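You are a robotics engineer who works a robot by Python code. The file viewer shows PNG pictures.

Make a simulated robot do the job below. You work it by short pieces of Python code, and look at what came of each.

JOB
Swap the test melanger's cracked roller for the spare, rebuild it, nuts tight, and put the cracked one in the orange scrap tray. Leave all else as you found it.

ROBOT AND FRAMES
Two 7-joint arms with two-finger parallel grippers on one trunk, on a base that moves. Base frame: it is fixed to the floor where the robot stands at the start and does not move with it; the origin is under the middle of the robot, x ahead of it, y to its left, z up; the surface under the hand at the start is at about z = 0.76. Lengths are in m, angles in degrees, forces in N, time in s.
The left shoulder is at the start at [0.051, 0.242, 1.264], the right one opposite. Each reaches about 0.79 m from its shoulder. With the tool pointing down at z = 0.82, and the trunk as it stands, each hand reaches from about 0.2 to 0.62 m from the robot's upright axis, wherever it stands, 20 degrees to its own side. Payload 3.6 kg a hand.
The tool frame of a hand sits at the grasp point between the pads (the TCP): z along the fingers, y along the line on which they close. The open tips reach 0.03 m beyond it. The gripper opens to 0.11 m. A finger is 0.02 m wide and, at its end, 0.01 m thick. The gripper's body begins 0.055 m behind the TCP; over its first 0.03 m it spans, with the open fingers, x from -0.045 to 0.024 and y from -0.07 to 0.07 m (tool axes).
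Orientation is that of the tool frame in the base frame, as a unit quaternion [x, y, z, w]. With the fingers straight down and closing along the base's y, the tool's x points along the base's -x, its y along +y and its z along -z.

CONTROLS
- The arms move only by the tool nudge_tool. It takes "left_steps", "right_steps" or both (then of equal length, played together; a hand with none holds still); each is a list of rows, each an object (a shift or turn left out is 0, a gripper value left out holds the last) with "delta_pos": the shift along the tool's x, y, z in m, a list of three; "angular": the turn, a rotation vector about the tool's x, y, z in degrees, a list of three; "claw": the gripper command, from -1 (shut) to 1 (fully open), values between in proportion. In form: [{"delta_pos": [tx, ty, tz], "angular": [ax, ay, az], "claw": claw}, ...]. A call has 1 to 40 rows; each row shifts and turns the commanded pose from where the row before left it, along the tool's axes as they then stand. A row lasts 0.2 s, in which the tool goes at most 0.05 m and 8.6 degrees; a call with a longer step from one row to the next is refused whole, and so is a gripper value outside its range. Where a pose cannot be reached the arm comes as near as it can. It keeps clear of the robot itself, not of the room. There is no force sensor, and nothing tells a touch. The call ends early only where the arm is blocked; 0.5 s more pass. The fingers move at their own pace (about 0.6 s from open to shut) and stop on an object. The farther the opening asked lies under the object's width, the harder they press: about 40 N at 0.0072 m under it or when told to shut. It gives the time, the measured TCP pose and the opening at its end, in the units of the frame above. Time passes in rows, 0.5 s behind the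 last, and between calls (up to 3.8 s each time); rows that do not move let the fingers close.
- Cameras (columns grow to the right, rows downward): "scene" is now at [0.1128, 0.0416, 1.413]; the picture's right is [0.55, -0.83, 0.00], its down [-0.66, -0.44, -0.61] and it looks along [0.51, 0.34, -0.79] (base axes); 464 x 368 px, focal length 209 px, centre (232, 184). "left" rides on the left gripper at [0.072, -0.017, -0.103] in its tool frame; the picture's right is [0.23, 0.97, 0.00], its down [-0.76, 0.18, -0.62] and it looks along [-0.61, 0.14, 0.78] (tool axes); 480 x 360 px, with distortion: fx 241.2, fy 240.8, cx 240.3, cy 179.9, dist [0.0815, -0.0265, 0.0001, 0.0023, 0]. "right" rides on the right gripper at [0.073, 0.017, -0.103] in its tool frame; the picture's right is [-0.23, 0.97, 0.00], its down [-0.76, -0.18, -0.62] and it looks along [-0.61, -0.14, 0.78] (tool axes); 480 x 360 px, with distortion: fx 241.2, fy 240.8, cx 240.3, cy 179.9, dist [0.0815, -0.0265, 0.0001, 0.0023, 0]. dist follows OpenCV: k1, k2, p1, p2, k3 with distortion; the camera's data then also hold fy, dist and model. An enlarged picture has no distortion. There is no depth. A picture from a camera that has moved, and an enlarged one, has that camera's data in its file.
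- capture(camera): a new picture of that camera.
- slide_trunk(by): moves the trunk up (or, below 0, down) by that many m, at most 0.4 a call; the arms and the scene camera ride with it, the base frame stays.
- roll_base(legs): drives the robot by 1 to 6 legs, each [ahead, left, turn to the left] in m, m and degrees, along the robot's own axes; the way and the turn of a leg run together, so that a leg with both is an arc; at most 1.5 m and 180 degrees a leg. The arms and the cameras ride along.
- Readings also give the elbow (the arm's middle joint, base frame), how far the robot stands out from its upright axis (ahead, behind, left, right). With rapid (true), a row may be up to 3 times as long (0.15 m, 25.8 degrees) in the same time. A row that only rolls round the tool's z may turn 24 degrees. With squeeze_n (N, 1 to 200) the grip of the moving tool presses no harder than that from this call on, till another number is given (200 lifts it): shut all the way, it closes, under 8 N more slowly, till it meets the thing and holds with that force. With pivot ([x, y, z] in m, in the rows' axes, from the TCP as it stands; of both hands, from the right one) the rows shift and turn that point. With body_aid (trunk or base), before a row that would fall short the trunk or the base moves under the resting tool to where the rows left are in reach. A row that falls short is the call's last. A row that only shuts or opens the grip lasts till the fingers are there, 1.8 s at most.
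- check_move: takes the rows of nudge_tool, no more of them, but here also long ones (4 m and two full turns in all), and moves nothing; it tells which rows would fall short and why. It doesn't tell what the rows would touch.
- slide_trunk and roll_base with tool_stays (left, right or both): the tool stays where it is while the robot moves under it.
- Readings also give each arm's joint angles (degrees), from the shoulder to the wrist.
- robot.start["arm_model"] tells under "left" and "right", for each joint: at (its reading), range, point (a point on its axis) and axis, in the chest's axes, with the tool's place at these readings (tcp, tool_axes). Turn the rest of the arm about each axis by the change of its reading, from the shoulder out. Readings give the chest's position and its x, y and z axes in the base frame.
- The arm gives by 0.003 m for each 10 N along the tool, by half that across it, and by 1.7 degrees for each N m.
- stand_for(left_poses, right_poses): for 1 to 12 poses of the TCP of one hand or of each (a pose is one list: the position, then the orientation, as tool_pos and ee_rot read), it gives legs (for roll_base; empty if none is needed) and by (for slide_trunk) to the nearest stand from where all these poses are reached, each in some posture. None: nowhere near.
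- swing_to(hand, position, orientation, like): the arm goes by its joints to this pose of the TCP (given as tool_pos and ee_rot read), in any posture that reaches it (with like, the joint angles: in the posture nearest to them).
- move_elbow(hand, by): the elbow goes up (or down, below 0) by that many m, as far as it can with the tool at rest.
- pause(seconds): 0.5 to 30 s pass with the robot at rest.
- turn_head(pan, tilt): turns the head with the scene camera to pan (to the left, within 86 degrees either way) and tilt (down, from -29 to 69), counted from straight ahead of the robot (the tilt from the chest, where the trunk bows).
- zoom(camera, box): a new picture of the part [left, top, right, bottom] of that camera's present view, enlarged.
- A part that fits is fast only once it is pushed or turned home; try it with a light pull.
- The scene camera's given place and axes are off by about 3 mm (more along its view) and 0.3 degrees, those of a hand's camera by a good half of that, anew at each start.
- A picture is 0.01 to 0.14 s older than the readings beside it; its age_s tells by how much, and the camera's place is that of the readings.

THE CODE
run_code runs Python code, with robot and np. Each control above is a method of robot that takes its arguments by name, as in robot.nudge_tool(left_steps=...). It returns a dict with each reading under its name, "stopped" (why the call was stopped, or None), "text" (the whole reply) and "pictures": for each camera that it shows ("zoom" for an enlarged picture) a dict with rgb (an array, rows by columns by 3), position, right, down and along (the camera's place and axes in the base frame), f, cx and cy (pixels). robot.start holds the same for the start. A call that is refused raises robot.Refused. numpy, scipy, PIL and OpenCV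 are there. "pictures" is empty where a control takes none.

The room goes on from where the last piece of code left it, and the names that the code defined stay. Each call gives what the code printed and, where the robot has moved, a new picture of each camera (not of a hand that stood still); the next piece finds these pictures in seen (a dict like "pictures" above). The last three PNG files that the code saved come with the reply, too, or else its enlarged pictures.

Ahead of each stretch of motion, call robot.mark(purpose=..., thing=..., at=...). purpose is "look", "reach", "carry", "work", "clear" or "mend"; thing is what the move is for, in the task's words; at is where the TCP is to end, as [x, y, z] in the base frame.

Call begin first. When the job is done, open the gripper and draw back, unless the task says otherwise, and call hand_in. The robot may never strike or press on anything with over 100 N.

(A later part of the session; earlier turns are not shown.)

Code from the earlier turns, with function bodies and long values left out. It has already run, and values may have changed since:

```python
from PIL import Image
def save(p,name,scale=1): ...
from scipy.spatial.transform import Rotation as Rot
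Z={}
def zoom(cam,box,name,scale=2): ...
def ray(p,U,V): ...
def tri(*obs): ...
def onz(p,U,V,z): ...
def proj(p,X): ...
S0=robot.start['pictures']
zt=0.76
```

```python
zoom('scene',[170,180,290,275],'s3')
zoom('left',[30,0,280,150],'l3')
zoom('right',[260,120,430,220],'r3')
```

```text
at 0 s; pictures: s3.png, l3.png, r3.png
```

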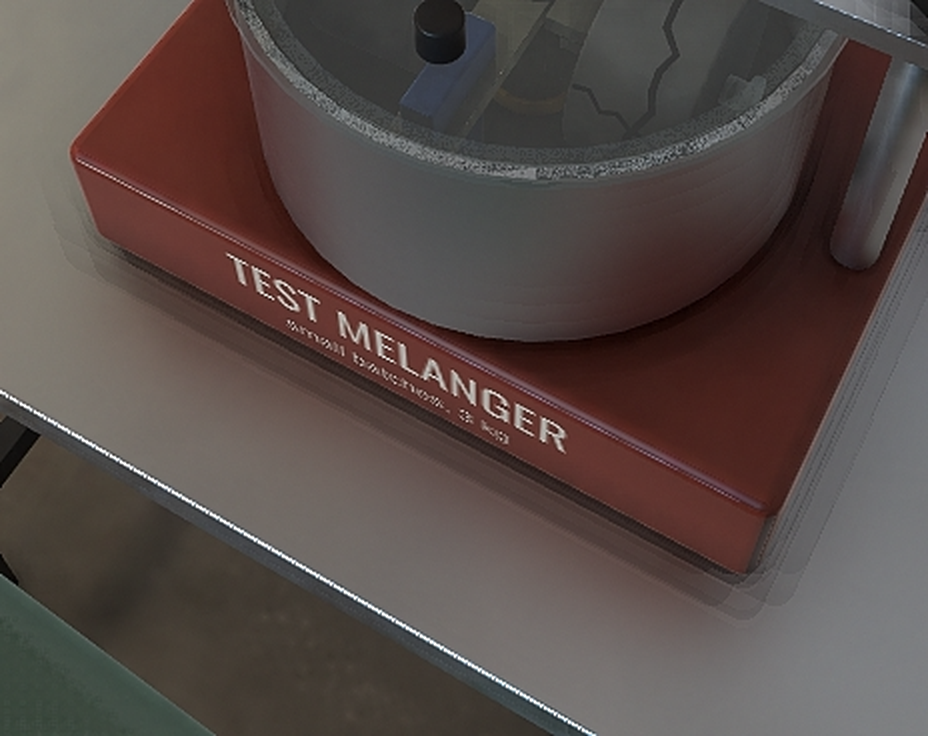

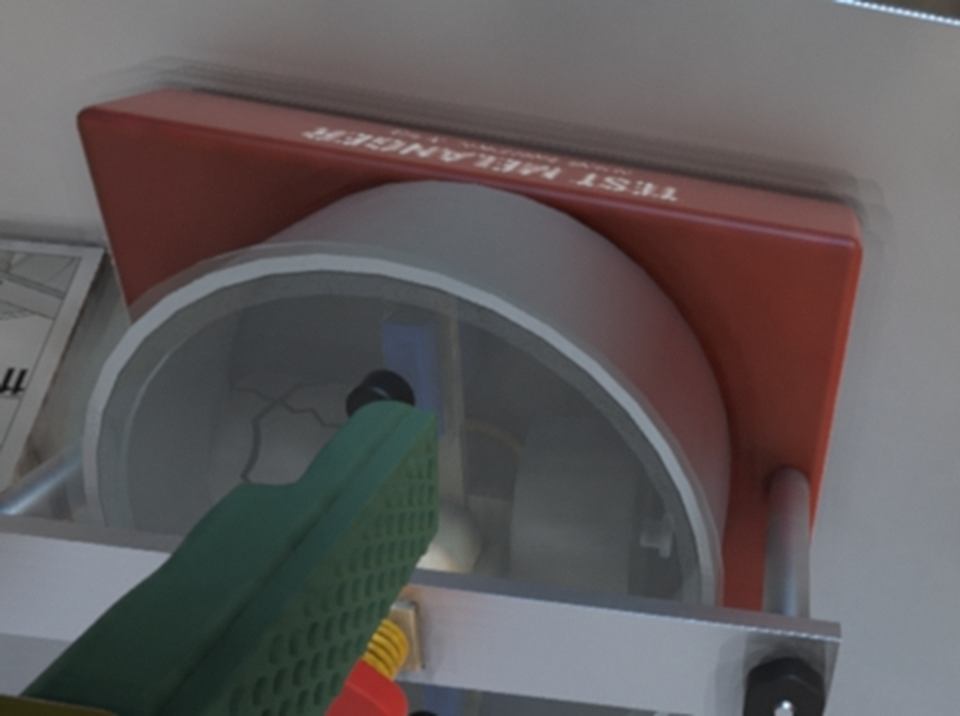

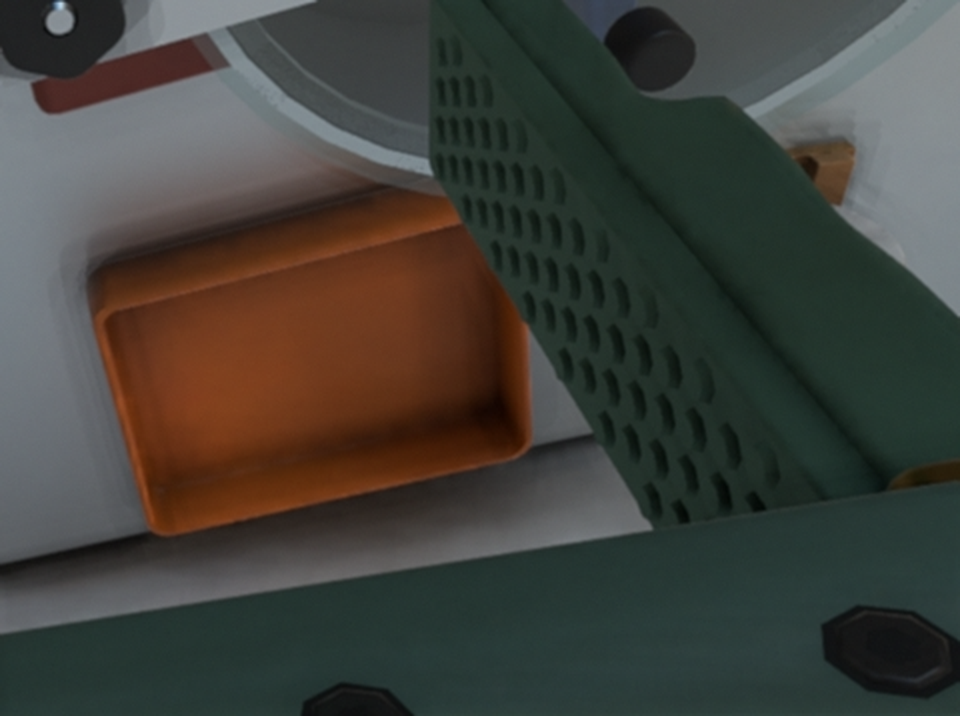

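```python
print('base FL top',tri(('s3',75,152),('l3',856,243)))
print('base FR top',tri(('s3',768,512),('l3',82,115)))
print('base FR bot',tri(('s3',748,571),('l3',165,91)))
print('tray near right top',tri(('s2',775,433),('r3',102,317)))
print('tray far right top',tri(('s2',893,170),('r3',160,532)))
print('tray far left top',tri(('s2',412,13),('r3',526,450)))
print('tray near right bottom',onz('s2',748,497,0.765),onz('r3',92,272,0.765))
print('cradle near left',tri(('l2',634,448),('r3',853,146)))
print('cradle near right',onz('l2',352,392,0.775))
# spare roller: top of near face
print('near lid knob',tri(('s3',439,12),('l3',375,405)))
print('spare stub',tri(('s1',825,222),('l2',465,555)))
for U,V in [(735,175),(800,112),(860,50),(928,200)]: print(onz('s1',U,V,0.87))
# nut shapes
for nm,pts,z in [('r1',[(318,311),(418,330),(446,432),(350,533),(243,516),(213,410)],1.019),('l2',[(675,219),(752,262),(744,338),(654,371),(572,322),(580,250)],1.020),('r2',[(535,175),(690,232),(610,445),(400,512),(340,365)],1.055)]:
    P=np.array([onz(nm,*p,z) for p in pts]);c=P.mean(0);print(nm,c,np.linalg.norm(P-c,axis=1).round(4),np.degrees(np.arctan2(*(P-c)[:,[1,0]].T)).round(1))
```

```text
base FL top (array([0.3308, 0.3932, 0.8387]), array([0.0019, 0.0019]))
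base FR top (array([0.3548, 0.0763, 0.8378]), array([0.0005, 0.0005]))
base FR bot (array([0.3547, 0.076 , 0.7734]), array([0.0018, 0.0018]))
tray near right top (array([0.7206, 0.0996, 0.7929]), array([0.001, 0.001]))
tray far right top (array([0.8567, 0.1105, 0.7985]), array([0.0011, 0.0011]))
tray far left top (array([0.8624, 0.3   , 0.7781]), array([0.0015, 0.0015]))
tray near right bottom [0.7152 0.1001 0.765 ] [0.714  0.0982 0.765 ]
cradle near left (array([0.7269, 0.4395, 0.7577]), array([0.0028, 0.0028]))
cradle near right [0.7041 0.3431 0.775 ]
near lid knob (array([0.3828, 0.2388, 0.9861]), array([0.0026, 0.0026]))
spare stub (array([0.7287, 0.3866, 0.8155]), array([0.0015, 0.0015]))
[0.6782 0.3935 0.87  ]
[0.7187 0.3929 0.87  ]
[0.7598 0.3935 0.87  ]
[0.703 0.333 0.87 ]
r1 [0.4735     0.09536667 1.019     ] [0.0154 0.0163 0.0154 0.016  0.0171 0.0158] [ 177.3  127.7   72.7    0.5  -53.3 -110. ]
l2 [0.44685    0.39073333 1.02      ] [0.0153 0.0157 0.0159 0.0163 0.0158 0.0158] [-174.6  128.5   68.4    7.3  -55.8 -111.8]
r2 [0.46272 0.24546 1.055  ] [0.0237 0.0234 0.0236 0.0242 0.0235] [-177.2  119.    42.5  -29.6  -98.4]
at 0 s; pictures: none, as the robot has not moved
```

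```python
def Rdown(yaw,tilt=0):
    # yaw: rotation about base z of the standard down pose (camera toward robot at yaw 0)
    return Rot.from_euler('z',yaw,degrees=True)*Rot.from_quat([0,1,0,0])
def pose(p,R): return [float(x) for x in p]+[float(x) for x in R.as_quat()]
tests={
 'L all':dict(left_poses=[pose([0.461,0.244,1.07],Rdown(5)),pose([0.448,0.39,1.035],Rdown(5)),pose([0.45,0.56,0.80],Rdown(5)),pose([0.76,0.39,0.86],Rdown(5)),pose([0.465,0.18,0.93],Rdown(5))]),
 'L spare':dict(left_poses=[pose([0.76,0.39,0.86],Rdown(5))]),
 'L spare90':dict(left_poses=[pose([0.76,0.39,0.86],Rdown(95))]),
 'R tray':dict(right_poses=[pose([0.78,0.19,0.86],Rdown(5))]),
 'both':dict(left_poses=[pose([0.461,0.244,1.07],Rdown(5)),pose([0.448,0.39,1.035],Rdown(5)),pose([0.45,0.56,0.80],Rdown(5)),pose([0.76,0.39,0.86],Rdown(5)),pose([0.465,0.18,0.93],Rdown(5))],right_poses=[pose([0.78,0.19,0.86],Rdown(5)),pose([0.472,0.096,1.035],Rdown(5)),pose([0.461,0.244,1.07],Rdown(5)),pose([0.36,-0.05,0.8],Rdown(5))]),
}
for k,v in tests.items():
    try:
        r=robot.stand_for(**v); print(k,r['text'])
    except Exception as e: print(k,e)
```

```text
L all legs: [[0.075, 0.075, 0.0], [0.0, 0.0, -15.0]]
by: -0.2
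L spare legs: [[0.15, 0.075, 0.0], [0.0, 0.0, -30.0]]
by: -0.1
L spare90 legs: [[0.15, 0.075, 0.0], [0.0, 0.0, -30.0]]
by: -0.1
R tray legs: [[0.075, 0.0, 0.0], [0.0, 0.0, 60.0]]
by: -0.2
both legs: None
by: None
at 0 s; pictures: scene
```

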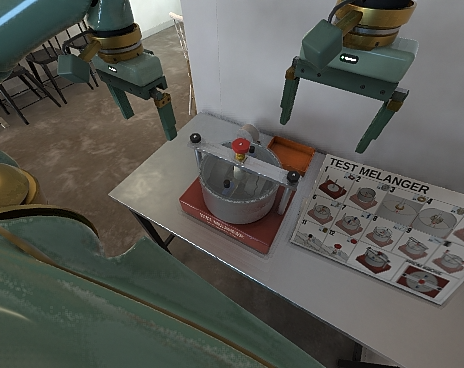

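```python
from scipy.spatial.transform import Slerp
from scipy.optimize import least_squares
ST=dict(robot.start)
def cur(h):
    return np.array(ST[h+'_tool_pos'],float),Rot.from_quat(ST[h+'_ee_rot'])
def yaw_of(R):
    m=(R*Rot.from_quat([0,1,0,0]).inv()).as_matrix(); return np.degrees(np.arctan2(m[1,0],m[0,0]))
def rows_from(p0,R0,poses,claws=None):
    rows=[]
    for i,(p,R) in enumerate(poses):
        d=R0.inv().apply(np.array(p)-p0); a=(R0.inv()*R).as_rotvec(degrees=True)
        row={'delta_pos':[float(x) for x in d],'angular':[float(x) for x in a]}
        if claws is not None and claws[i] is not None: row['claw']=float(claws[i])
        rows.append(row); p0=np.array(p,float);R0=R
    return rows
def chk(h,poses):
    p0,R0=cur(h)
    r=robot.check_move(**{h+'_steps':rows_from(p0,R0,poses)})
    return r['text']
AM=robot.start['arm_model']
def fk(h,q):
    m=AM[h]; R=np.eye(3); t=np.zeros(3); pts=[]
    for i in range(7):
        a=np.array(m['axis'][i]);a=a/np.linalg.norm(a);c=np.array(m['point'][i])
        pts.append(R@c+t)
        Ri=Rot.from_rotvec(a*np.radians(q[i]-m['at'][i])).as_matrix()
        t=R@(c-Ri@c)+t; R=R@Ri
    return R@np.array(m['tcp'])+t, R@np.array(m['tool_axes']).T, np.array(pts)
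def chest():
    return np.array(ST['chest position']),np.array(ST['chest axes']).T
for h in ['left','right']:
    p,R,pts=fk(h,ST[h+'_joint angles']);c,C=chest();print(c+C@p,(C@R).round(3),(c+pts@C.T).round(3))
print(chk('left',[([0.461,0.244,1.15],Rdown(5)),([0.461,0.244,1.07],Rdown(5))]))
print(chk('left',[([0.76,0.39,1.15],Rdown(5)),([0.76,0.39,0.86],Rdown(5))]))
print(chk('right',[([0.78,0.19,1.15],Rdown(5)),([0.78,0.19,0.86],Rdown(5))]))
```

```text
[0.30607699 0.36436698 1.18669226] [[-1.    -0.002 -0.001]
 [-0.002  1.    -0.   ]
 [ 0.001 -0.    -1.   ]] [[0.051 0.174 1.264]
 [0.051 0.242 1.264]
 [0.062 0.334 1.26 ]
 [0.113 0.549 1.265]
 [0.188 0.504 1.306]
 [0.306 0.364 1.377]
 [0.306 0.364 1.322]]
[0.40543659 0.06865104 1.23260661] [[-1.     0.    -0.002]
 [ 0.     1.     0.001]
 [ 0.002  0.001 -1.   ]] [[ 0.051 -0.174  1.264]
 [ 0.051 -0.242  1.264]
 [ 0.133 -0.241  1.31 ]
 [ 0.324 -0.209  1.414]
 [ 0.367 -0.123  1.426]
 [ 0.406  0.069  1.423]
 [ 0.406  0.069  1.368]]
every row is in reach
left hand would fall short: row 1, 2 (row 1: the arm is stretched; short by 0.128 m and 1.0 degrees; no clear posture reaches the last pose from here; it does with the base 0.1 m ahead and 0.0 to the left and the trunk moved by -0.3; with body_aid the robot looks for a place from which the rows are in reach)
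right hand would fall short: row 1, 2 (row 1: joint 2, 7 at its end (1 is at the shoulder); short by 0.278 m and 3.0 degrees; no clear posture reaches the last pose from here; it does with the base 0.212 m ahead and 0.212 to the left and the trunk moved by -0.15; with body_aid the robot looks for a place from which the rows are in reach)
at 0 s; pictures: scene
```

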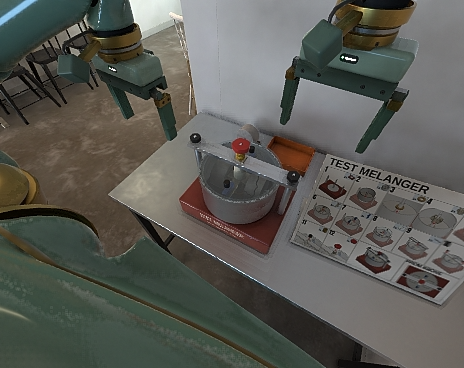

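```python
def Rt(yaw,lean=0,lean_dir=0):
    # lean: fingers point toward the horizontal direction lean_dir (deg, base frame) by lean deg
    ax=np.array([np.sin(np.radians(lean_dir)),-np.cos(np.radians(lean_dir)),0])
    return Rot.from_rotvec(ax*np.radians(lean))*Rdown(yaw)
print(Rt(0,20,0).apply([0,0,1]))
tests={
 'spare+tray':dict(left_poses=[pose([0.76,0.39,0.86],Rdown(5))],right_poses=[pose([0.77,0.17,0.86],Rdown(5))]),
 'spare+tray lean':dict(left_poses=[pose([0.76,0.39,0.86],Rdown(5))],right_poses=[pose([0.77,0.17,0.86],Rt(5,25,10))]),
 'spare+tray lean2':dict(left_poses=[pose([0.76,0.39,0.86],Rt(5,25,0))],right_poses=[pose([0.77,0.17,0.86],Rt(5,25,10))]),
 'L spare+tray':dict(left_poses=[pose([0.76,0.39,0.86],Rdown(5)),pose([0.78,0.2,0.86],Rdown(5))]),
 'R spare+tray':dict(right_poses=[pose([0.76,0.39,0.86],Rdown(5)),pose([0.78,0.2,0.86],Rdown(5))]),
 'far':dict(left_poses=[pose([0.82,0.39,0.86],Rdown(5))]),
 'far2':dict(left_poses=[pose([0.86,0.3,0.9],Rdown(5))]),
 'far3':dict(left_poses=[pose([0.80,0.39,1.1],Rdown(5))],right_poses=[pose([0.80,0.0,1.1],Rdown(5))]),
 'far4':dict(left_poses=[pose([0.76,0.39,1.1],Rdown(5))],right_poses=[pose([0.76,0.0,1.1],Rdown(5))]),
}
for k,v in tests.items():
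    try:
        r=robot.stand_for(**v); print(k,r['text'].replace('\n',' '))
    except Exception as e: print(k,e)
```

```text
[ 0.34202014  0.         -0.93969262]
spare+tray legs: None by: None
spare+tray lean legs: [[0.15, 0.375, 0.0], [0.0, 0.0, -15.0]] by: -0.1
spare+tray lean2 legs: [[0.15, 0.375, 0.0]] by: -0.1
L spare+tray legs: [[0.15, 0.075, 0.0], [0.0, 0.0, -30.0]] by: -0.1
R spare+tray legs: [[0.15, 0.375, 0.0], [0.0, 0.0, 30.0]] by: -0.1
far legs: [[0.15, 0.15, 0.0], [0.0, 0.0, -60.0]] by: -0.1
far2 legs: [[0.15, 0.15, 0.0], [0.0, 0.0, -60.0]] by: -0.1
far3 legs: None by: None
far4 legs: [[0.15, 0.075, 0.0]] by: -0.1
at 0 s; pictures: scene
```

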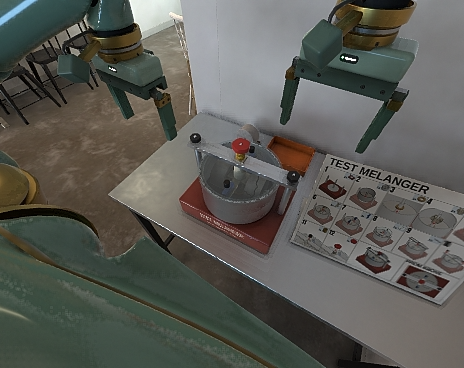

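```python
for x in [0.56,0.58,0.60,0.62,0.64,0.66,0.68,0.70,0.74]:
    print(x,chk('left',[([x,0.2,0.84],Rdown(5))])[-260:])
```

```text
0.56 every row is in reach
0.58 every row is in reach
0.6 every row is in reach
0.62 left hand would fall short: row 1 (row 1: the arm is stretched; short by 0.015 m and 0.0 degrees; the last pose is in reach with the trunk moved by -0.1 m; with body_aid the robot looks for a place from which the rows are in reach)
0.64 left hand would fall short: row 1 (row 1: the arm is stretched; short by 0.037 m and 0.0 degrees; the last pose is in reach with the trunk moved by -0.15 m; with body_aid the robot looks for a place from which the rows are in reach)
0.66 left hand would fall short: row 1 (row 1: the arm is stretched; short by 0.057 m and 0.0 degrees; the last pose is in reach with the trunk moved by -0.2 m; with body_aid the robot looks for a place from which the rows are in reach)
0.68 left hand would fall short: row 1 (row 1: the arm is stretched; short by 0.078 m and 0.0 degrees; the last pose is in reach with the trunk moved by -0.25 m; with body_aid the robot looks for a place from which the rows are in reach)
0.7 left hand would fall short: row 1 (row 1: the arm is stretched; short by 0.098 m and 0.0 degrees; the last pose is in reach with the trunk moved by -0.3 m; with body_aid the robot looks for a place from which the rows are in reach)
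0.74 left hand would fall short: row 1 (row 1: the arm is stretched; short by 0.14 m and 1.0 degrees; the last pose is in reach with the trunk moved by -0.25 m; with body_aid the robot looks for a place from which the rows are in reach)
at 0 s; pictures: scene
```

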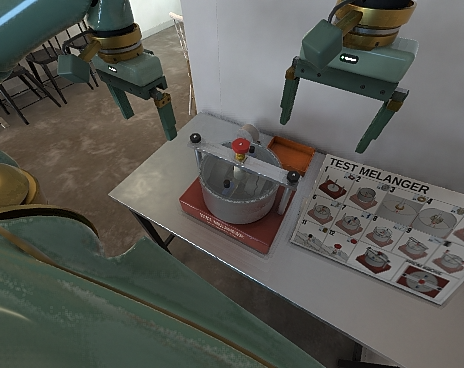

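```python
for z in [1.2,1.1,0.95,0.85,0.78]:
  for x in [0.74,0.77,0.79,0.81,0.84]:
    r=robot.stand_for(left_poses=[pose([x,0.47,z],Rdown(0))],right_poses=[pose([x,-0.02,z],Rdown(0))]); print(z,x,r['text'].replace('\n',' '))
```

```text
1.2 0.74 legs: None by: None
1.2 0.77 legs: None by: None
1.2 0.79 legs: None by: None
1.2 0.81 legs: None by: None
1.2 0.84 legs: None by: None
1.1 0.74 legs: [[0.15, 0.075, 0.0]] by: -0.1
1.1 0.77 legs: None by: None
1.1 0.79 legs: None by: None
1.1 0.81 legs: None by: None
1.1 0.84 legs: None by: None
0.95 0.74 legs: [[0.15, 0.075, 0.0]] by: -0.1
0.95 0.77 legs: [[0.15, 0.075, 0.0]] by: -0.1
0.95 0.79 legs: None by: None
0.95 0.81 legs: None by: None
0.95 0.84 legs: None by: None
0.85 0.74 legs: [[0.15, 0.075, 0.0]] by: -0.1
0.85 0.77 legs: None by: None
0.85 0.79 legs: None by: None
0.85 0.81 legs: None by: None
0.85 0.84 legs: None by: None
0.78 0.74 legs: [[0.075, 0.225, 0.0]] by: -0.2
0.78 0.77 legs: None by: None
0.78 0.79 legs: None by: None
0.78 0.81 legs: None by: None
0.78 0.84 legs: None by: None
at 0 s; pictures: scene
```

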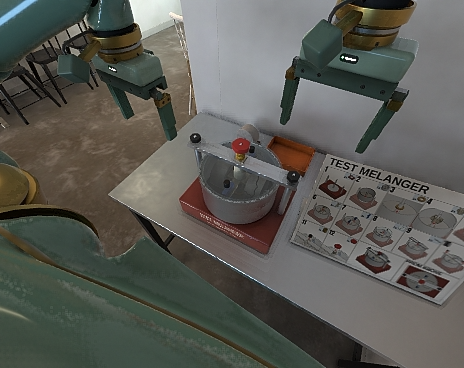

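```python
def enh(name,lo=2,hi=98,box=None):
    p=Z[name];im=p['rgb'].astype(float)
    ref=im if box is None else im[box[1]//2:box[3]//2,box[0]//2:box[2]//2]
    a,b=np.percentile(ref,[lo,hi]);im=np.clip((im-a)/(b-a),0,1)
    Image.fromarray((im*255).astype(np.uint8)).resize((im.shape[1]*2,im.shape[0]*2),Image.LANCZOS).save(name+'.png')
zoom('scene',[205,155,283,205],'s4');enh('s4',1,90)
zoom('left',[75,65,225,160],'l4');enh('l4',10,90)
zoom('right',[285,0,425,90],'r4');enh('r4',2,85)
```

```text
at 0 s; pictures: s4.png, l4.png, r4.png
```

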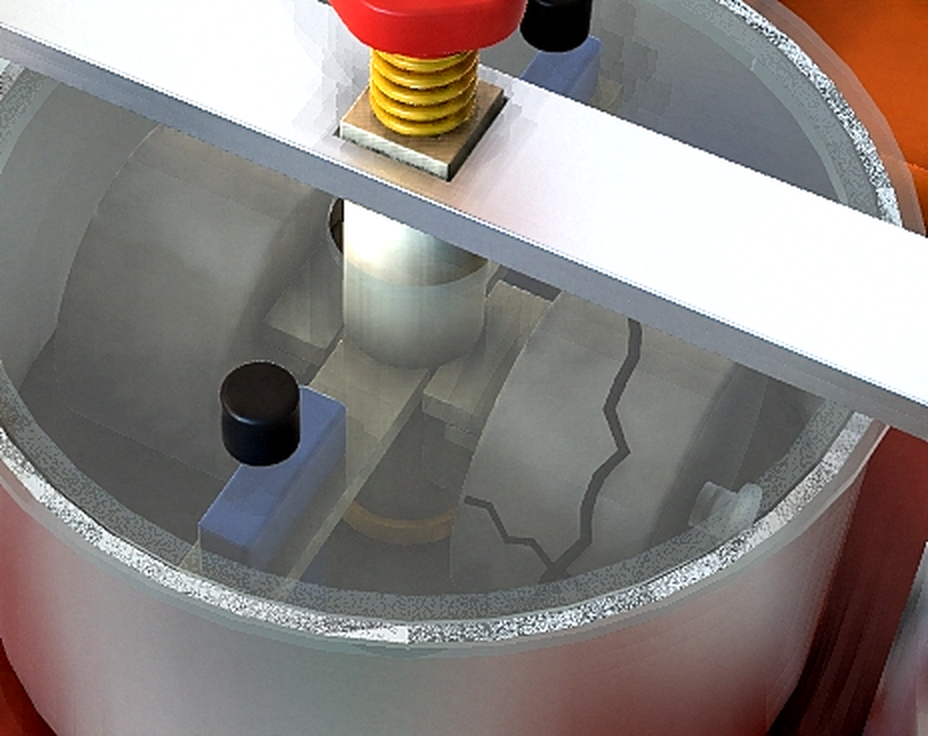

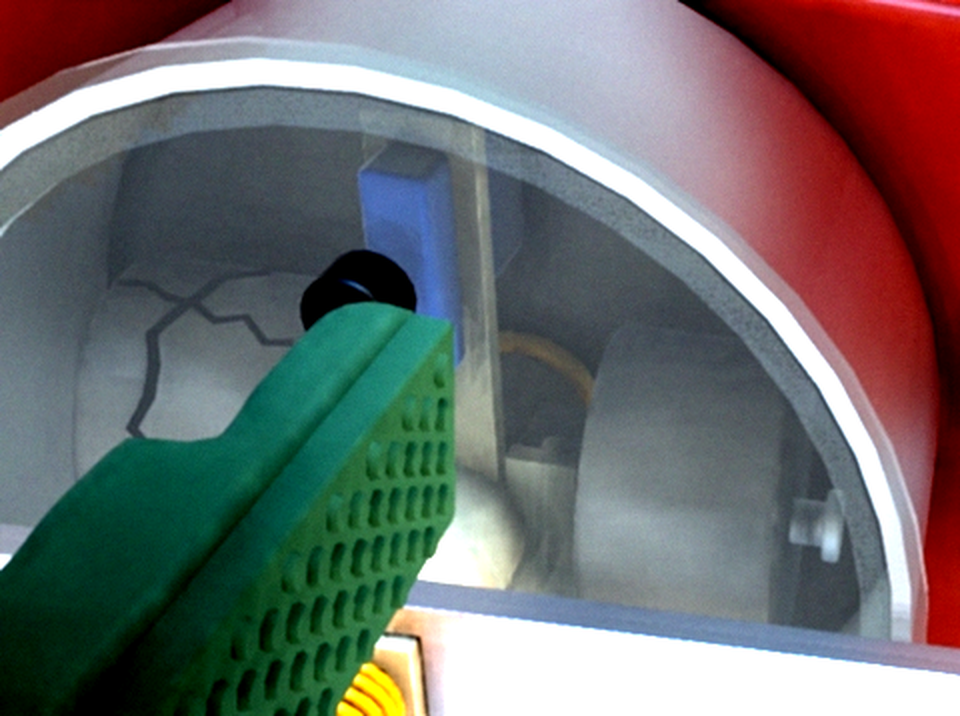

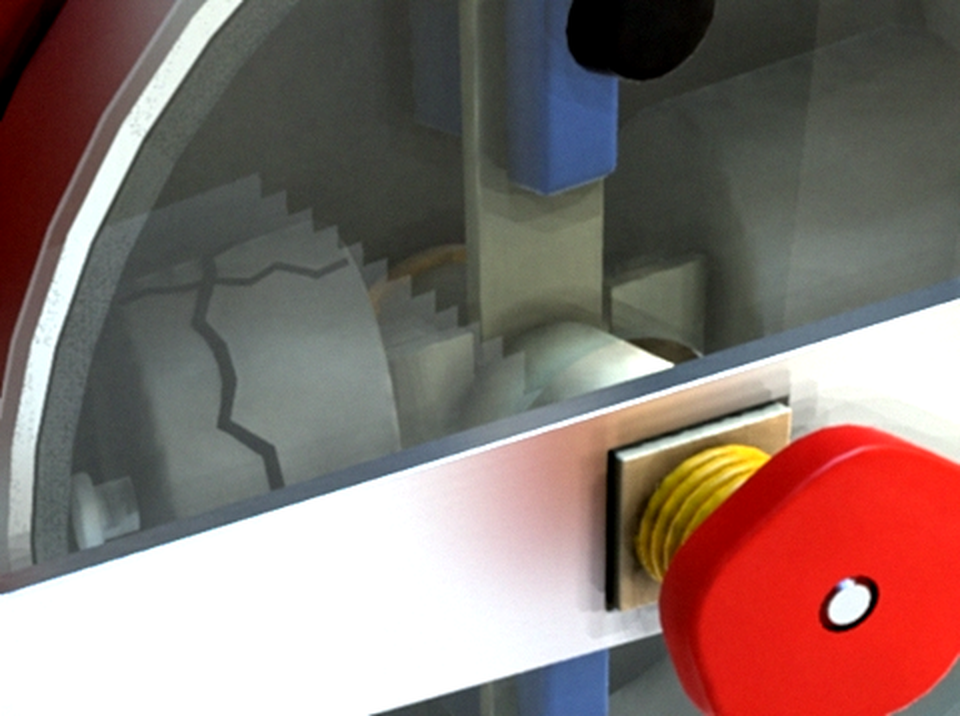

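```python
C0=np.array([0.4605,0.2437]);YAW=4.7
def M(p):
    p=np.array(p[0] if isinstance(p,tuple) else p);c,s=np.cos(np.radians(YAW)),np.sin(np.radians(YAW));d=p[:2]-C0
    return np.array([c*d[0]+s*d[1],-s*d[0]+c*d[1],p[2]]).round(4)
def W(a,b,z):
    c,s=np.cos(np.radians(YAW)),np.sin(np.radians(YAW))
    return np.array([C0[0]+c*a-s*b,C0[1]+s*a+c*b,z])
for n,o in {
 'R stub end':[('s4',745,508),('r4',80,512)],
 'crack junction':[('s4',553,570),('l4',188,303),('r4',207,285)],
 'crack kink':[('s4',625,453),('l4',133,433),('r4',224,425)],
 'crack inner end':[('s4',466,499),('r4',347,262)],
 'scraper near R top':[('s4',247,546),('l4',361,171)],
 'scraper near L top':[('s4',200,524),('l4',433,181)],
 'scraper inner R top':[('s4',345,405),('r4',549,193)],
 'scraper inner L top':[('s4',303,386),('r4',616,170)],
 'tab L front top':[('s4',268,322),('l4',577,467),('r4',703,258)],
 'near knob':[('s4',260,388),('l4',345,312)],
 }.items():
    t=tri(*o);print(n,M(t),t[1])
print('L stub',M(onz('l4',842,527,0.895)))
for U,V in [(288,585),(590,640),(895,330),(-0+20,440)]: print(M(onz('s4',U,V,0.966)))
```

```text
R stub end [-0.0051 -0.095   0.9186] [0.0016 0.0016]
crack junction [-0.0438 -0.0619  0.9182] [0.0016 0.0015 0.0019]
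crack kink [-0.0223 -0.0676  0.9442] [0.001  0.0009 0.0012]
crack inner end [-0.0387 -0.0347  0.9232] [0.0007 0.0007]
scraper near R top [-0.0944 -0.0051  0.9525] [0.0011 0.0011]
scraper near L top [-0.0932  0.0083  0.9498] [0.0015 0.0015]
scraper inner R top [-0.0448 -0.0041  0.9484] [0.0002 0.0002]
scraper inner L top [-0.0449  0.0074  0.9491] [0.0001 0.0001]
tab L front top [-0.0204  0.0313  0.9315] [0.0009 0.0021 0.0012]
near knob [-7.780e-02  9.000e-04  9.863e-01] [0.002 0.002]
L stub [0.005  0.0943 0.895 ]
[-0.1057 -0.0229  0.966 ]
[-0.087  -0.0858  0.966 ]
[ 0.0243 -0.1117  0.966 ]
[-0.1007  0.0489  0.966 ]
at 0 s; pictures: none, as the robot has not moved
```

```python
for z in [1.3,1.2,1.12]:
  for x in [0.62,0.65,0.68,0.70,0.72]:
    out=[]
    for y in [0.075,0.225]:
        r=robot.stand_for(left_poses=[pose([x,y+0.25,z],Rdown(0))],right_poses=[pose([x,y-0.25,z],Rdown(0))]); out.append(r['text'].replace('\n',' '))
    print(z,x,out)
```

```text
1.3 0.62 ['legs: [[0.15, 0.0, 0.0]] by: 0.0', 'legs: [[0.15, 0.075, 0.0]] by: 0.0']
1.3 0.65 ['legs: [[0.15, 0.075, 0.0]] by: 0.0', 'legs: [[0.15, 0.075, 0.0]] by: 0.0']
1.3 0.68 ['legs: [[0.15, 0.075, 0.0]] by: 0.0', 'legs: [[0.15, 0.075, 0.0]] by: 0.0']
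1.3 0.7 ['legs: [[0.15, 0.075, 0.0]] by: 0.0', 'legs: [[0.15, 0.075, 0.0]] by: 0.0']
1.3 0.72 ['legs: [[0.15, 0.075, 0.0]] by: 0.0', 'legs: None by: None']
1.2 0.62 ['legs: [[0.15, 0.0, 0.0]] by: 0.0', 'legs: [[0.15, 0.075, 0.0]] by: 0.0']
1.2 0.65 ['legs: [[0.15, 0.0, 0.0]] by: 0.0', 'legs: [[0.15, 0.075, 0.0]] by: 0.0']
1.2 0.68 ['legs: [[0.15, 0.075, 0.0]] by: 0.0', 'legs: [[0.15, 0.075, 0.0]] by: 0.0']
1.2 0.7 ['legs: [[0.15, 0.075, 0.0]] by: 0.0', 'legs: [[0.15, 0.075, 0.0]] by: 0.0']
1.2 0.72 ['legs: [[0.15, 0.075, 0.0]] by: 0.0', 'legs: [[0.15, 0.075, 0.0]] by: 0.0']
1.12 0.62 ['legs: [[0.15, 0.0, 0.0]] by: 0.0', 'legs: [[0.15, 0.0, 0.0]] by: 0.0']
1.12 0.65 ['legs: [[0.15, 0.0, 0.0]] by: 0.0', 'legs: [[0.15, 0.075, 0.0]] by: 0.0']
1.12 0.68 ['legs: [[0.15, 0.075, 0.0]] by: 0.0', 'legs: [[0.15, 0.075, 0.0]] by: -0.1']
1.12 0.7 ['legs: [[0.15, 0.075, 0.0]] by: -0.1', 'legs: [[0.15, 0.075, 0.0]] by: -0.1']
1.12 0.72 ['legs: [[0.15, 0.075, 0.0]] by: -0.1', 'legs: [[0.15, 0.075, 0.0]] by: -0.1']
at 0 s; pictures: scene
```

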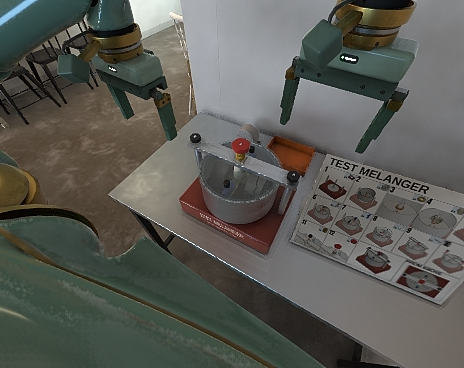

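```python
LOG=[]
def upd(r,show=True):
    global ST
    for k,v in r.items():
        if k not in('pictures','text'): ST[k]=v
    LOG.append(r.get('clock'))
    if show:
        print('t',r.get('clock'),'stopped',r.get('stopped'))
        for h in ['left','right']:
            p,R=cur(h);z=R.apply([0,0,1])
            print(' ',h,p.round(4),'yaw %.1f'%yaw_of(R),'z',z.round(3),'gap',ST[h+'_finger_gap'],ST[h+'_joint angles'])
    return r
robot.mark(purpose='reach',thing='test melanger',at=[0.555,0.10,1.23])
r=upd(robot.roll_base(legs=[[0.141,0.082,-6]]))
print(r['text'])
```

```text
t 2.2 stopped None
  left [0.4845 0.4062 1.1874] yaw -5.8 z [ 0.  0. -1.] gap 0.1099 [76.4, 82.9, -45.2, 130.5, 163.9, -144.9, 107.5]
  right [0.5518 0.1019 1.2334] yaw -5.8 z [-0.002  0.    -1.   ] gap 0.1102 [124.3, -0.7, -96.6, 80.0, -94.3, 107.9, -135.8]
clock: 2.2
left_tool_pos: [0.4845, 0.4062, 1.1874]
left_ee_rot: [0.051, 0.999, 0.0, 0.0]
left_finger_gap: 0.1099
left_joint angles: [76.4, 82.9, -45.2, 130.5, 163.9, -144.9, 107.5]
left_elbow: [0.3126, 0.6047, 1.2642]
right_tool_pos: [0.5518, 0.1019, 1.2334]
right_ee_rot: [0.051, 0.999, 0.0, -0.001]
right_finger_gap: 0.1102
right_joint angles: [124.3, -0.7, -96.6, 80.0, -94.3, 107.9, -135.8]
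right_elbow: [0.4459, -0.164, 1.4135]
trunk travel left (down, up): [-0.379, 0.384]
robot x, y, heading: [0.1432, 0.0723, -5.9]
stands out: [0.464, 0.308, 0.619, 0.296]
chest position: [0.1735, 0.0716, 1.2647]
chest axes: [[0.991, -0.1031, -0.0858], [0.1035, 0.9946, -0.0002], [0.0854, -0.0086, 0.9963]]
head pan, tilt: [33.6, 52.4]
at 2 s; pictures: scene, right, left
```

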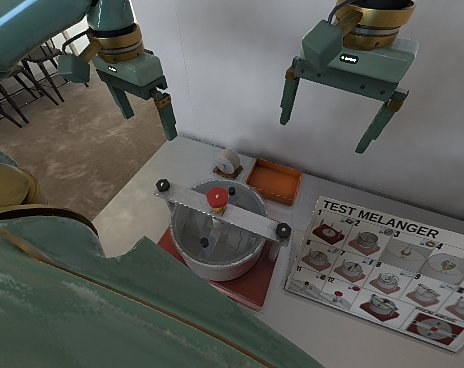

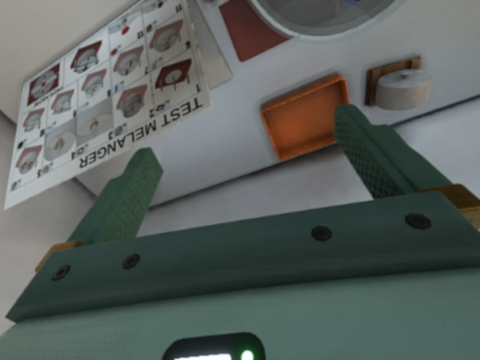

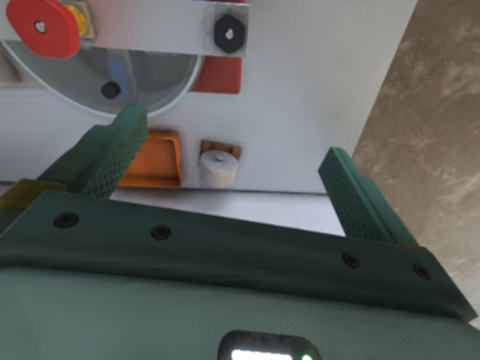

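```python
zoom('scene',[150,165,235,232],'s5')
zoom('left',[0,0,130,100],'l5')
zoom('left',[185,0,265,60],'l6')
```

```text
at 2 s; pictures: s5.png, l5.png, l6.png
```

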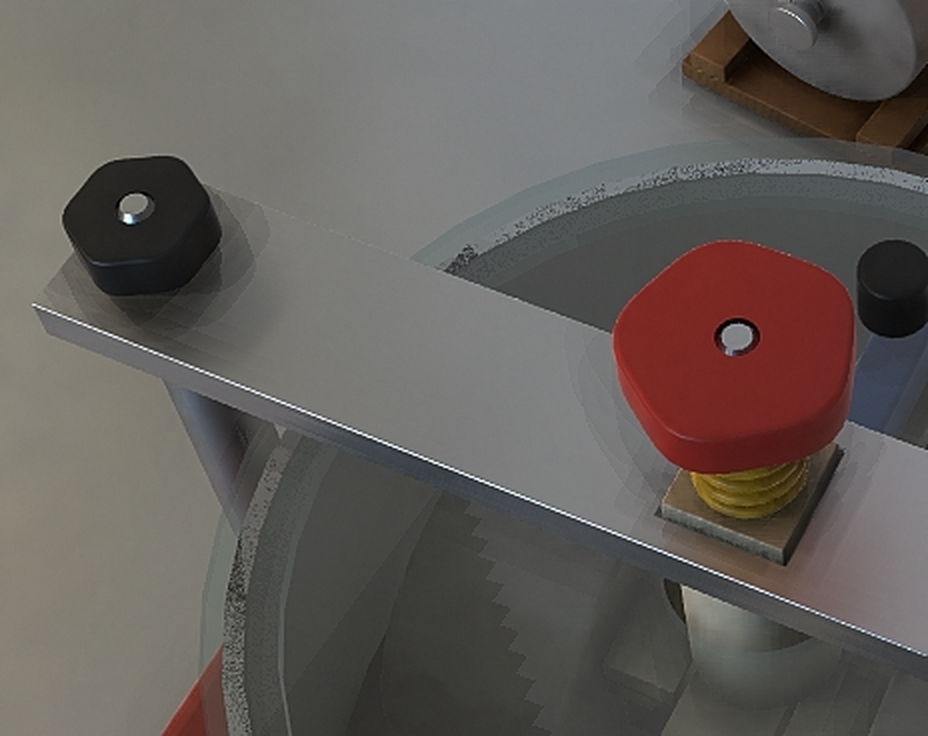

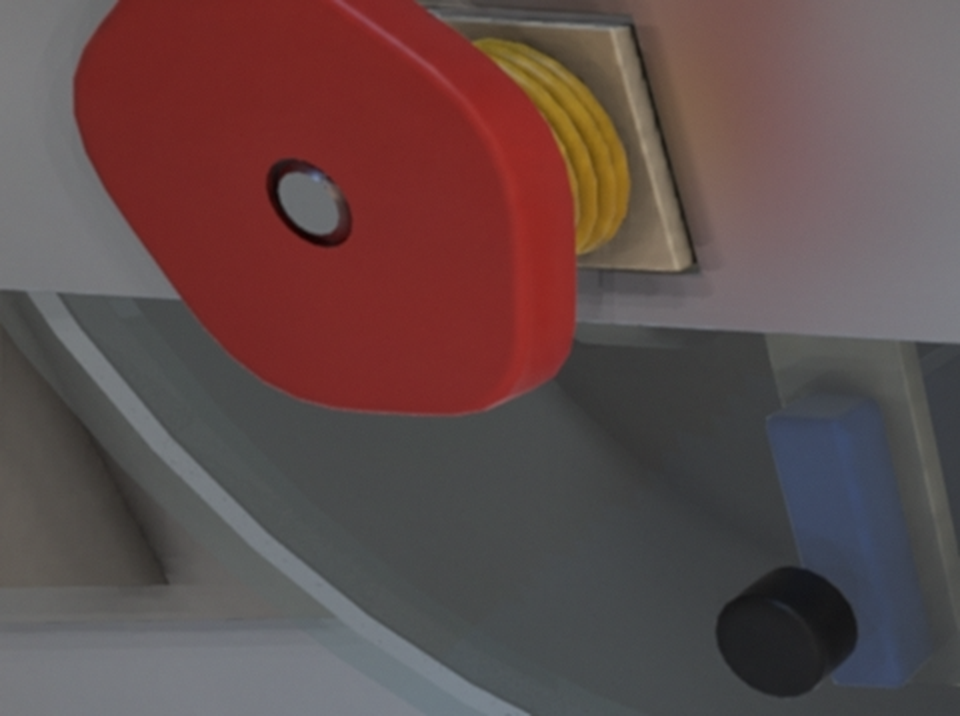

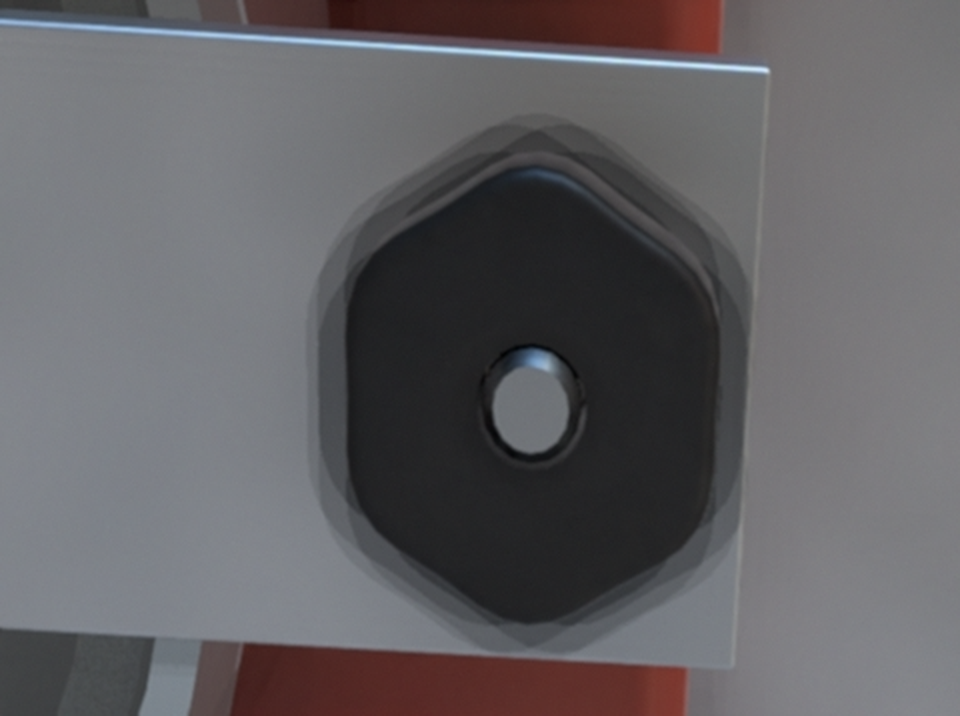

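```python
zoom('scene',[200,135,278,197],'s6')
zoom('left',[180,132,260,192],'l7')
zoom('right',[355,50,440,114],'r5')
```

```text
at 2 s; pictures: s6.png, l7.png, r5.png
```

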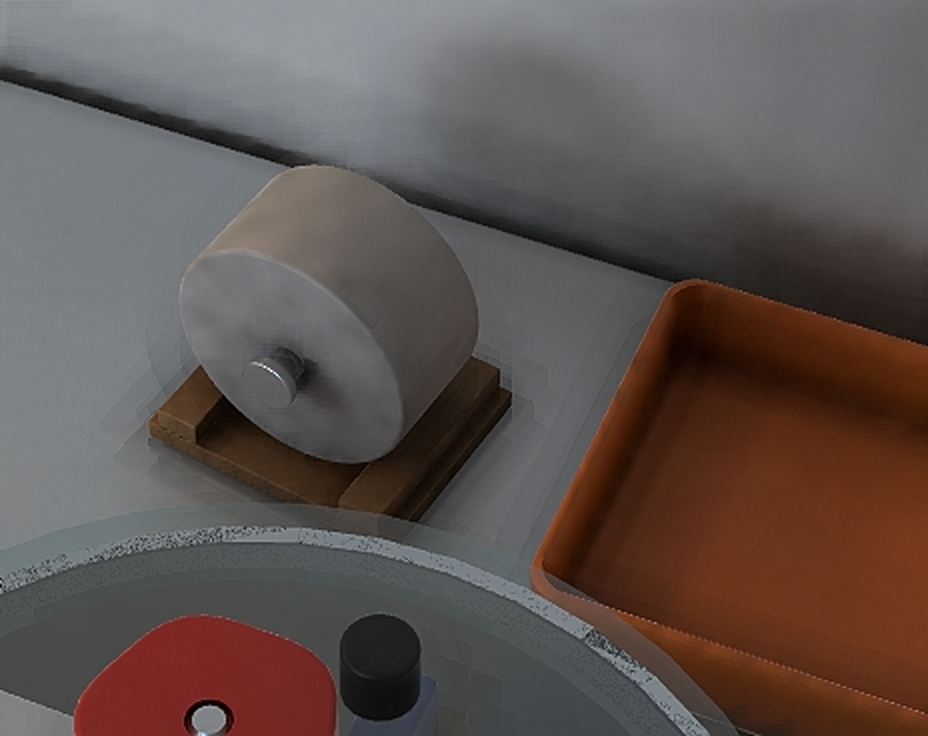

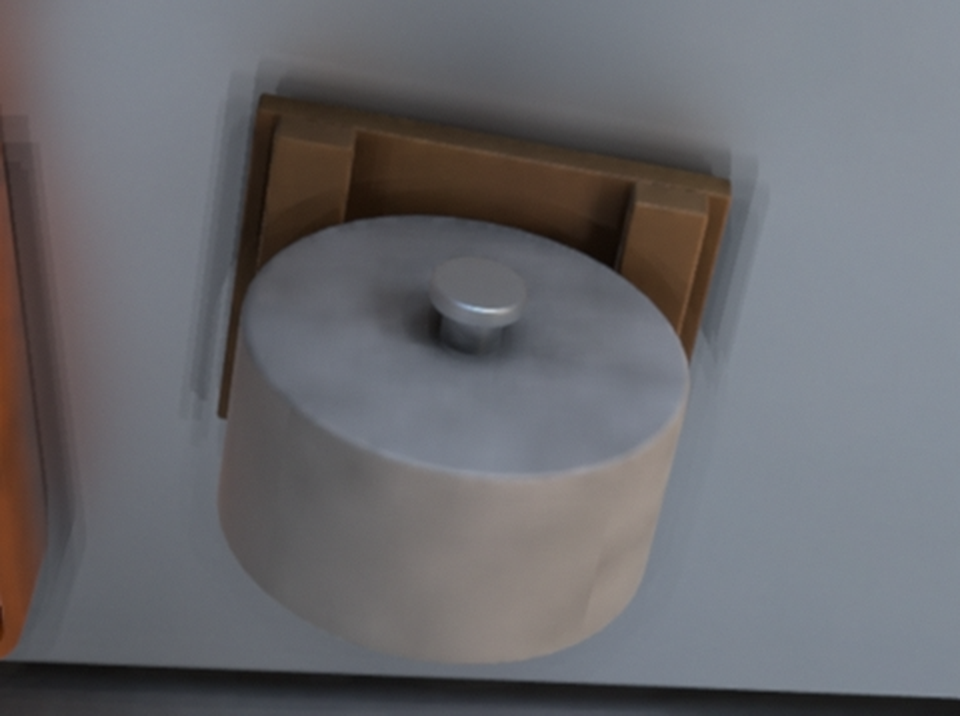

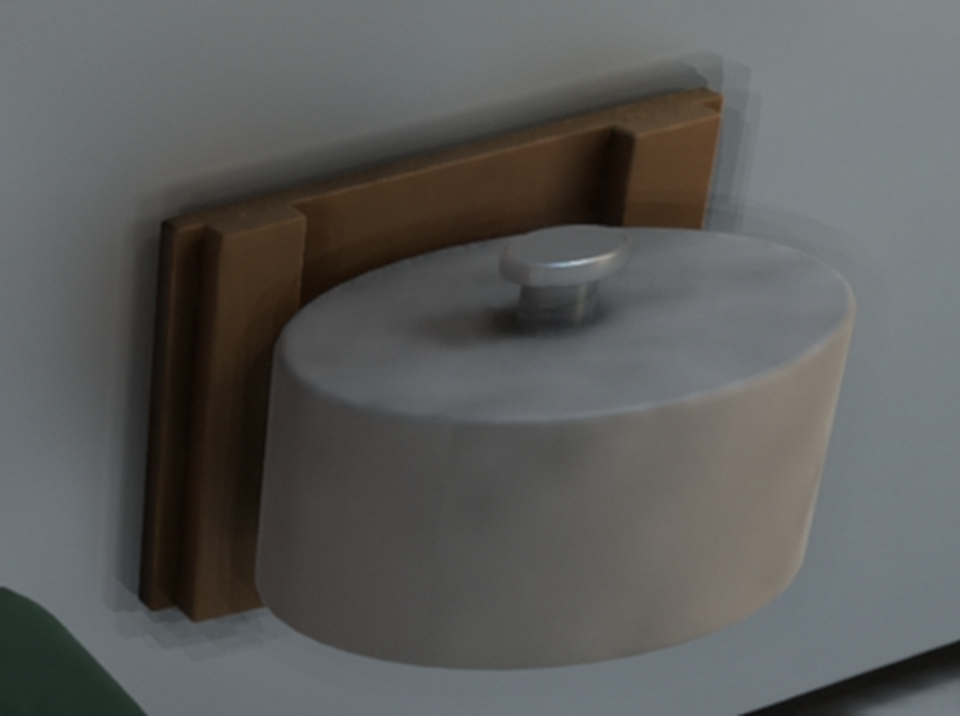

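```python
print('L stud',tri(('s1',240,190),('l2',661,304),('s5',133,204),('l6',531,411)),tri(('l2',661,304),('l6',531,411)))
print('C stud',tri(('s1',786,283),('l1',741,443),('r2',511,355),('s5',737,337),('l5',308,203)),tri(('l1',741,443),('l5',308,203)))
print('spare stub end',tri(('s6',266,383),('l7',478,285),('r5',564,246),('l2',475,533)))
print('cradle FL top',tri(('s6',150,424),('l7',730,195),('r5',721,97)))
print('cradle FR top',tri(('l7',260,108),('r5',163,224)))
print('cradle FL bottom',tri(('s6',151,436),('l7',727,180),('r5',706,88)))
print('far knob',tri(('s2',141,150),('l1',909,479),('r2',270,611),('s5',891,270),('l5',768,650)))
def ik(h,p,R,q0):
    c,C=chest();pl=C.T@(np.array(p)-c);Rl=C.T@R.as_matrix();rg=np.array(AM[h]['range'])
    def f(q):
        a,b,_=fk(h,q);return np.r_[(a-pl)*1000,Rot.from_matrix(b.T@Rl).as_rotvec(degrees=True)*5,(q-q0)*0.02]
    s=least_squares(f,np.clip(q0,rg[:,0]+.01,rg[:,1]-.01),bounds=(rg[:,0],rg[:,1]));return s.x.round(1),np.linalg.norm(s.fun[:6]).round(2)
q=np.array(ST['right_joint angles'])
print(ik('right',[0.4605,0.244,1.07],Rdown(0),q))
p0,_=cur('right')
for y in [-240,-270,-290,-310,-330]:
    ps=[(p0+(np.array([0.4605,0.244,1.13])-p0)*s,Rdown(-6+(y+6)*s)) for s in np.linspace(0,1,7)[1:]]+[([0.4605,0.244,1.07],Rdown(y))]
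    print(y,chk('right',ps))
```

```text
L stud (array([0.4487, 0.3905, 1.0222]), array([0.0005, 0.0013, 0.0011, 0.0004])) (array([0.4486, 0.3906, 1.0204]), array([0.0003, 0.0003]))
C stud (array([0.4599, 0.2436, 1.0575]), array([0.0006, 0.0017, 0.002 , 0.0003, 0.001 ])) (array([0.4593, 0.243 , 1.0564]), array([0.0009, 0.0009]))
spare stub end (array([0.7217, 0.3882, 0.8118]), array([0.0019, 0.0009, 0.0007, 0.0011]))
cradle FL top (array([0.7234, 0.4377, 0.7652]), array([0.0007, 0.0011, 0.0005]))
cradle FR top (array([0.7158, 0.3383, 0.7607]), array([0.0007, 0.0007]))
cradle FL bottom (array([0.7225, 0.4371, 0.7607]), array([0.0004, 0.001 , 0.0007]))
far knob (array([0.5346, 0.2496, 0.9841]), array([0.0008, 0.0021, 0.0018, 0.0006, 0.0015]))
(array([  94.3,  -23. ,  -90.1,   78.1, -125.5,  108.7, -119.7]), np.float64(5.23))
-240 right hand would fall short: row 6 (row 6: joint 2 at its end (1 is at the shoulder); short by 0.003 m and 1.0 degrees; no clear posture reaches the last pose from here; it does with the base 0.071 m ahead and 0.071 to the left; it does with the tool turned by [7.0, -13.0, 0.0] degrees about the base axes; with body_aid the robot looks for a place from which the rows are in reach)
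-270 right hand would fall short: row 6, 7 (row 6: joint 2 at its end (1 is at the shoulder); short by 0.004 m and 3.0 degrees; no clear posture reaches the last pose from here; it does with the base 0.071 m ahead and 0.071 to the left; it does with the tool turned by [11.0, 11.0, 0.0] degrees about the base axes; with body_aid the robot looks for a place from which the rows are in reach)
-290 right hand would fall short: row 6, 7 (row 6: joint 2 at its end (1 is at the shoulder); short by 0.004 m and 3.0 degrees; no clear posture reaches the last pose from here; it does with the base 0.0 m ahead and 0.1 to the left; it does with the tool turned by [5.0, 14.0, 0.0] degrees about the base axes; with body_aid the robot looks for a place from which the rows are in reach)
-310 right hand would fall short: row 6, 7 (row 6: joint 2, 7 at its end (1 is at the shoulder); short by 0.008 m and 11.0 degrees; no clear posture reaches the last pose from here; it does with the base 0.0 m ahead and 0.1 to the left; it does with the tool turned by [10.0, 11.0, 0.0] degrees about the base axes; with body_aid the robot looks for a place from which the rows are in reach)
-330 right hand would fall short: row 6, 7 (row 6: joint 2, 7 at its end (1 is at the shoulder); short by 0.014 m and 25.0 degrees; no clear posture reaches the last pose from here; it does with the base 0.0 m ahead and 0.1 to the left; it does with the tool turned by [4.0, 14.0, 0.0] degrees about the base axes; with body_aid the robot looks for a place from which the rows are in reach)
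at 2 s; pictures: scene
```

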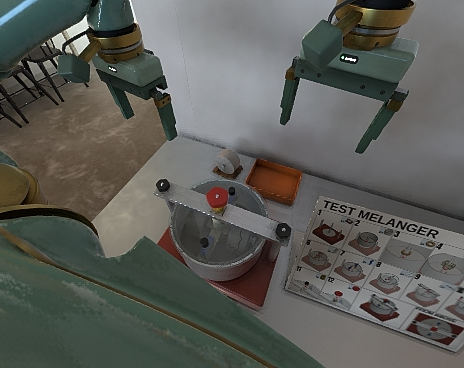

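```python
Rc=[pose([0.46,0.244,1.0],Rdown(5)),pose([0.46,0.244,1.16],Rdown(5))]
print(robot.stand_for(right_poses=Rc)['text'])
print(robot.stand_for(right_poses=Rc,left_poses=[pose([0.755,0.385,0.84],Rdown(5))])['text'])
print(robot.stand_for(right_poses=Rc,left_poses=[pose([0.755,0.385,0.84],Rdown(5)),pose([0.77,0.22,0.84],Rdown(5))])['text'])
print(robot.stand_for(left_poses=[pose([0.755,0.385,0.84],Rdown(5)),pose([0.78,0.22,0.84],Rdown(5))])['text'])
print(robot.stand_for(left_poses=[pose([0.755,0.385,0.84],Rdown(5))])['text'])
for z in [1.0,1.03,1.07,1.16,1.2]:
  for y in [5,95,-85,-175]:
    print(z,y,chk('right',[([0.5,0.18,1.2],Rdown(y/2)),([0.46,0.244,1.18],Rdown(y)),([0.46,0.244,z],Rdown(y))])[:210])
```

```text
legs: [[0.0, 0.0, 15.0]]
by: 0.0
legs: [[-0.075, 0.225, 0.0], [0.0, 0.0, -15.0]]
by: -0.2
legs: [[-0.075, 0.225, 0.0], [0.0, 0.0, -15.0]]
by: -0.2
legs: []
by: -0.3
legs: []
by: -0.2
1.0 5 right hand would fall short: row 3 (row 3: joint 2 at its end (1 is at the shoulder); short by 0.159 m and 1.0 degrees; no clear posture reaches the last pose from here; it does with the base 0.0 m ahead and 0.
1.0 95 right hand would fall short: row 1, 2, 3 (row 1: joint 7 at its end (1 is at the shoulder); short by 0.008 m and 5.0 degrees; no clear posture reaches the last pose from here; it does with the base 0.071 m ahea
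1.0 -85 right hand would fall short: row 3 (row 3: joint 2 at its end (1 is at the shoulder); short by 0.158 m and 1.0 degrees; no clear posture reaches the last pose from here; it does with the base 0.071 m ahead and 
1.0 -175 right hand would fall short: row 3 (row 3: joint 2 at its end (1 is at the shoulder); short by 0.147 m and 1.0 degrees; no clear posture reaches the last pose from here; it does with the base 0.071 m ahead and 
1.03 5 right hand would fall short: row 3 (row 3: joint 2 at its end (1 is at the shoulder); short by 0.122 m and 1.0 degrees; no clear posture reaches the last pose from here; it does with the base 0.0 m ahead and 0.
1.03 95 right hand would fall short: row 1, 2, 3 (row 1: joint 7 at its end (1 is at the shoulder); short by 0.008 m and 5.0 degrees; no clear posture reaches the last pose from here; it does with the base 0.071 m ahea
1.03 -85 right hand would fall short: row 3 (row 3: joint 2 at its end (1 is at the shoulder); short by 0.121 m and 1.0 degrees; no clear posture reaches the last pose from here; it does with the base 0.071 m ahead and 
1.03 -175 right hand would fall short: row 3 (row 3: joint 2 at its end (1 is at the shoulder); short by 0.111 m and 1.0 degrees; no clear posture reaches the last pose from here; it does with the base 0.071 m ahead and 
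1.07 5 right hand would fall short: row 3 (row 3: joint 2 at its end (1 is at the shoulder); short by 0.093 m and 1.0 degrees; no clear posture reaches the last pose from here; it does with the base 0.0 m ahead and 0.
1.07 95 right hand would fall short: row 1, 2, 3 (row 1: joint 7 at its end (1 is at the shoulder); short by 0.008 m and 5.0 degrees; no clear posture reaches the last pose from here; it does with the base 0.071 m ahea
1.07 -85 right hand would fall short: row 3 (row 3: joint 2 at its end (1 is at the shoulder); short by 0.087 m and 1.0 degrees; no clear posture reaches the last pose from here; it does with the base 0.071 m ahead and 
1.07 -175 right hand would fall short: row 3 (row 3: joint 2 at its end (1 is at the shoulder); short by 0.084 m and 1.0 degrees; no clear posture reaches the last pose from here; it does with the base 0.071 m ahead and 
1.16 5 right hand would fall short: row 3 (row 3: joint 2 at its end (1 is at the shoulder); short by 0.01 m and 1.0 degrees; no clear posture reaches the last pose from here; it does with the base 0.071 m ahead and 0
1.16 95 right hand would fall short: row 1, 2, 3 (row 1: joint 7 at its end (1 is at the shoulder); short by 0.008 m and 5.0 degrees; no clear posture reaches the last pose from here; it does with the base 0.071 m ahea
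1.16 -85 right hand would fall short: row 3 (row 3: joint 2 at its end (1 is at the shoulder); short by 0.01 m and 1.0 degrees; no clear posture reaches the last pose from here; it does with the base 0.071 m ahead and 0
1.16 -175 right hand would fall short: row 3 (row 3: joint 2 at its end (1 is at the shoulder); short by 0.009 m and 0.0 degrees; no clear posture reaches the last pose from here; it does with the base 0.071 m ahead and 
1.2 5 right hand would fall short: row 3 (row 3: joint 2 at its end (1 is at the shoulder); short by 0.008 m and 1.0 degrees; no clear posture reaches the last pose from here; it does with the base 0.071 m ahead and 
1.2 95 right hand would fall short: row 1, 2, 3 (row 1: joint 7 at its end (1 is at the shoulder); short by 0.008 m and 5.0 degrees; no clear posture reaches the last pose from here; it does with the base 0.071 m ahea
1.2 -85 right hand would fall short: row 3 (row 3: joint 2 at its end (1 is at the shoulder); short by 0.007 m and 1.0 degrees; no clear posture reaches the last pose from here; it does with the base 0.071 m ahead and 
1.2 -175 right hand would fall short: row 3 (row 3: joint 2 at its end (1 is at the shoulder); short by 0.006 m and 0.0 degrees; no clear posture reaches the last pose from here; it does with the base 0.071 m ahead and
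at 2 s; pictures: scene
```

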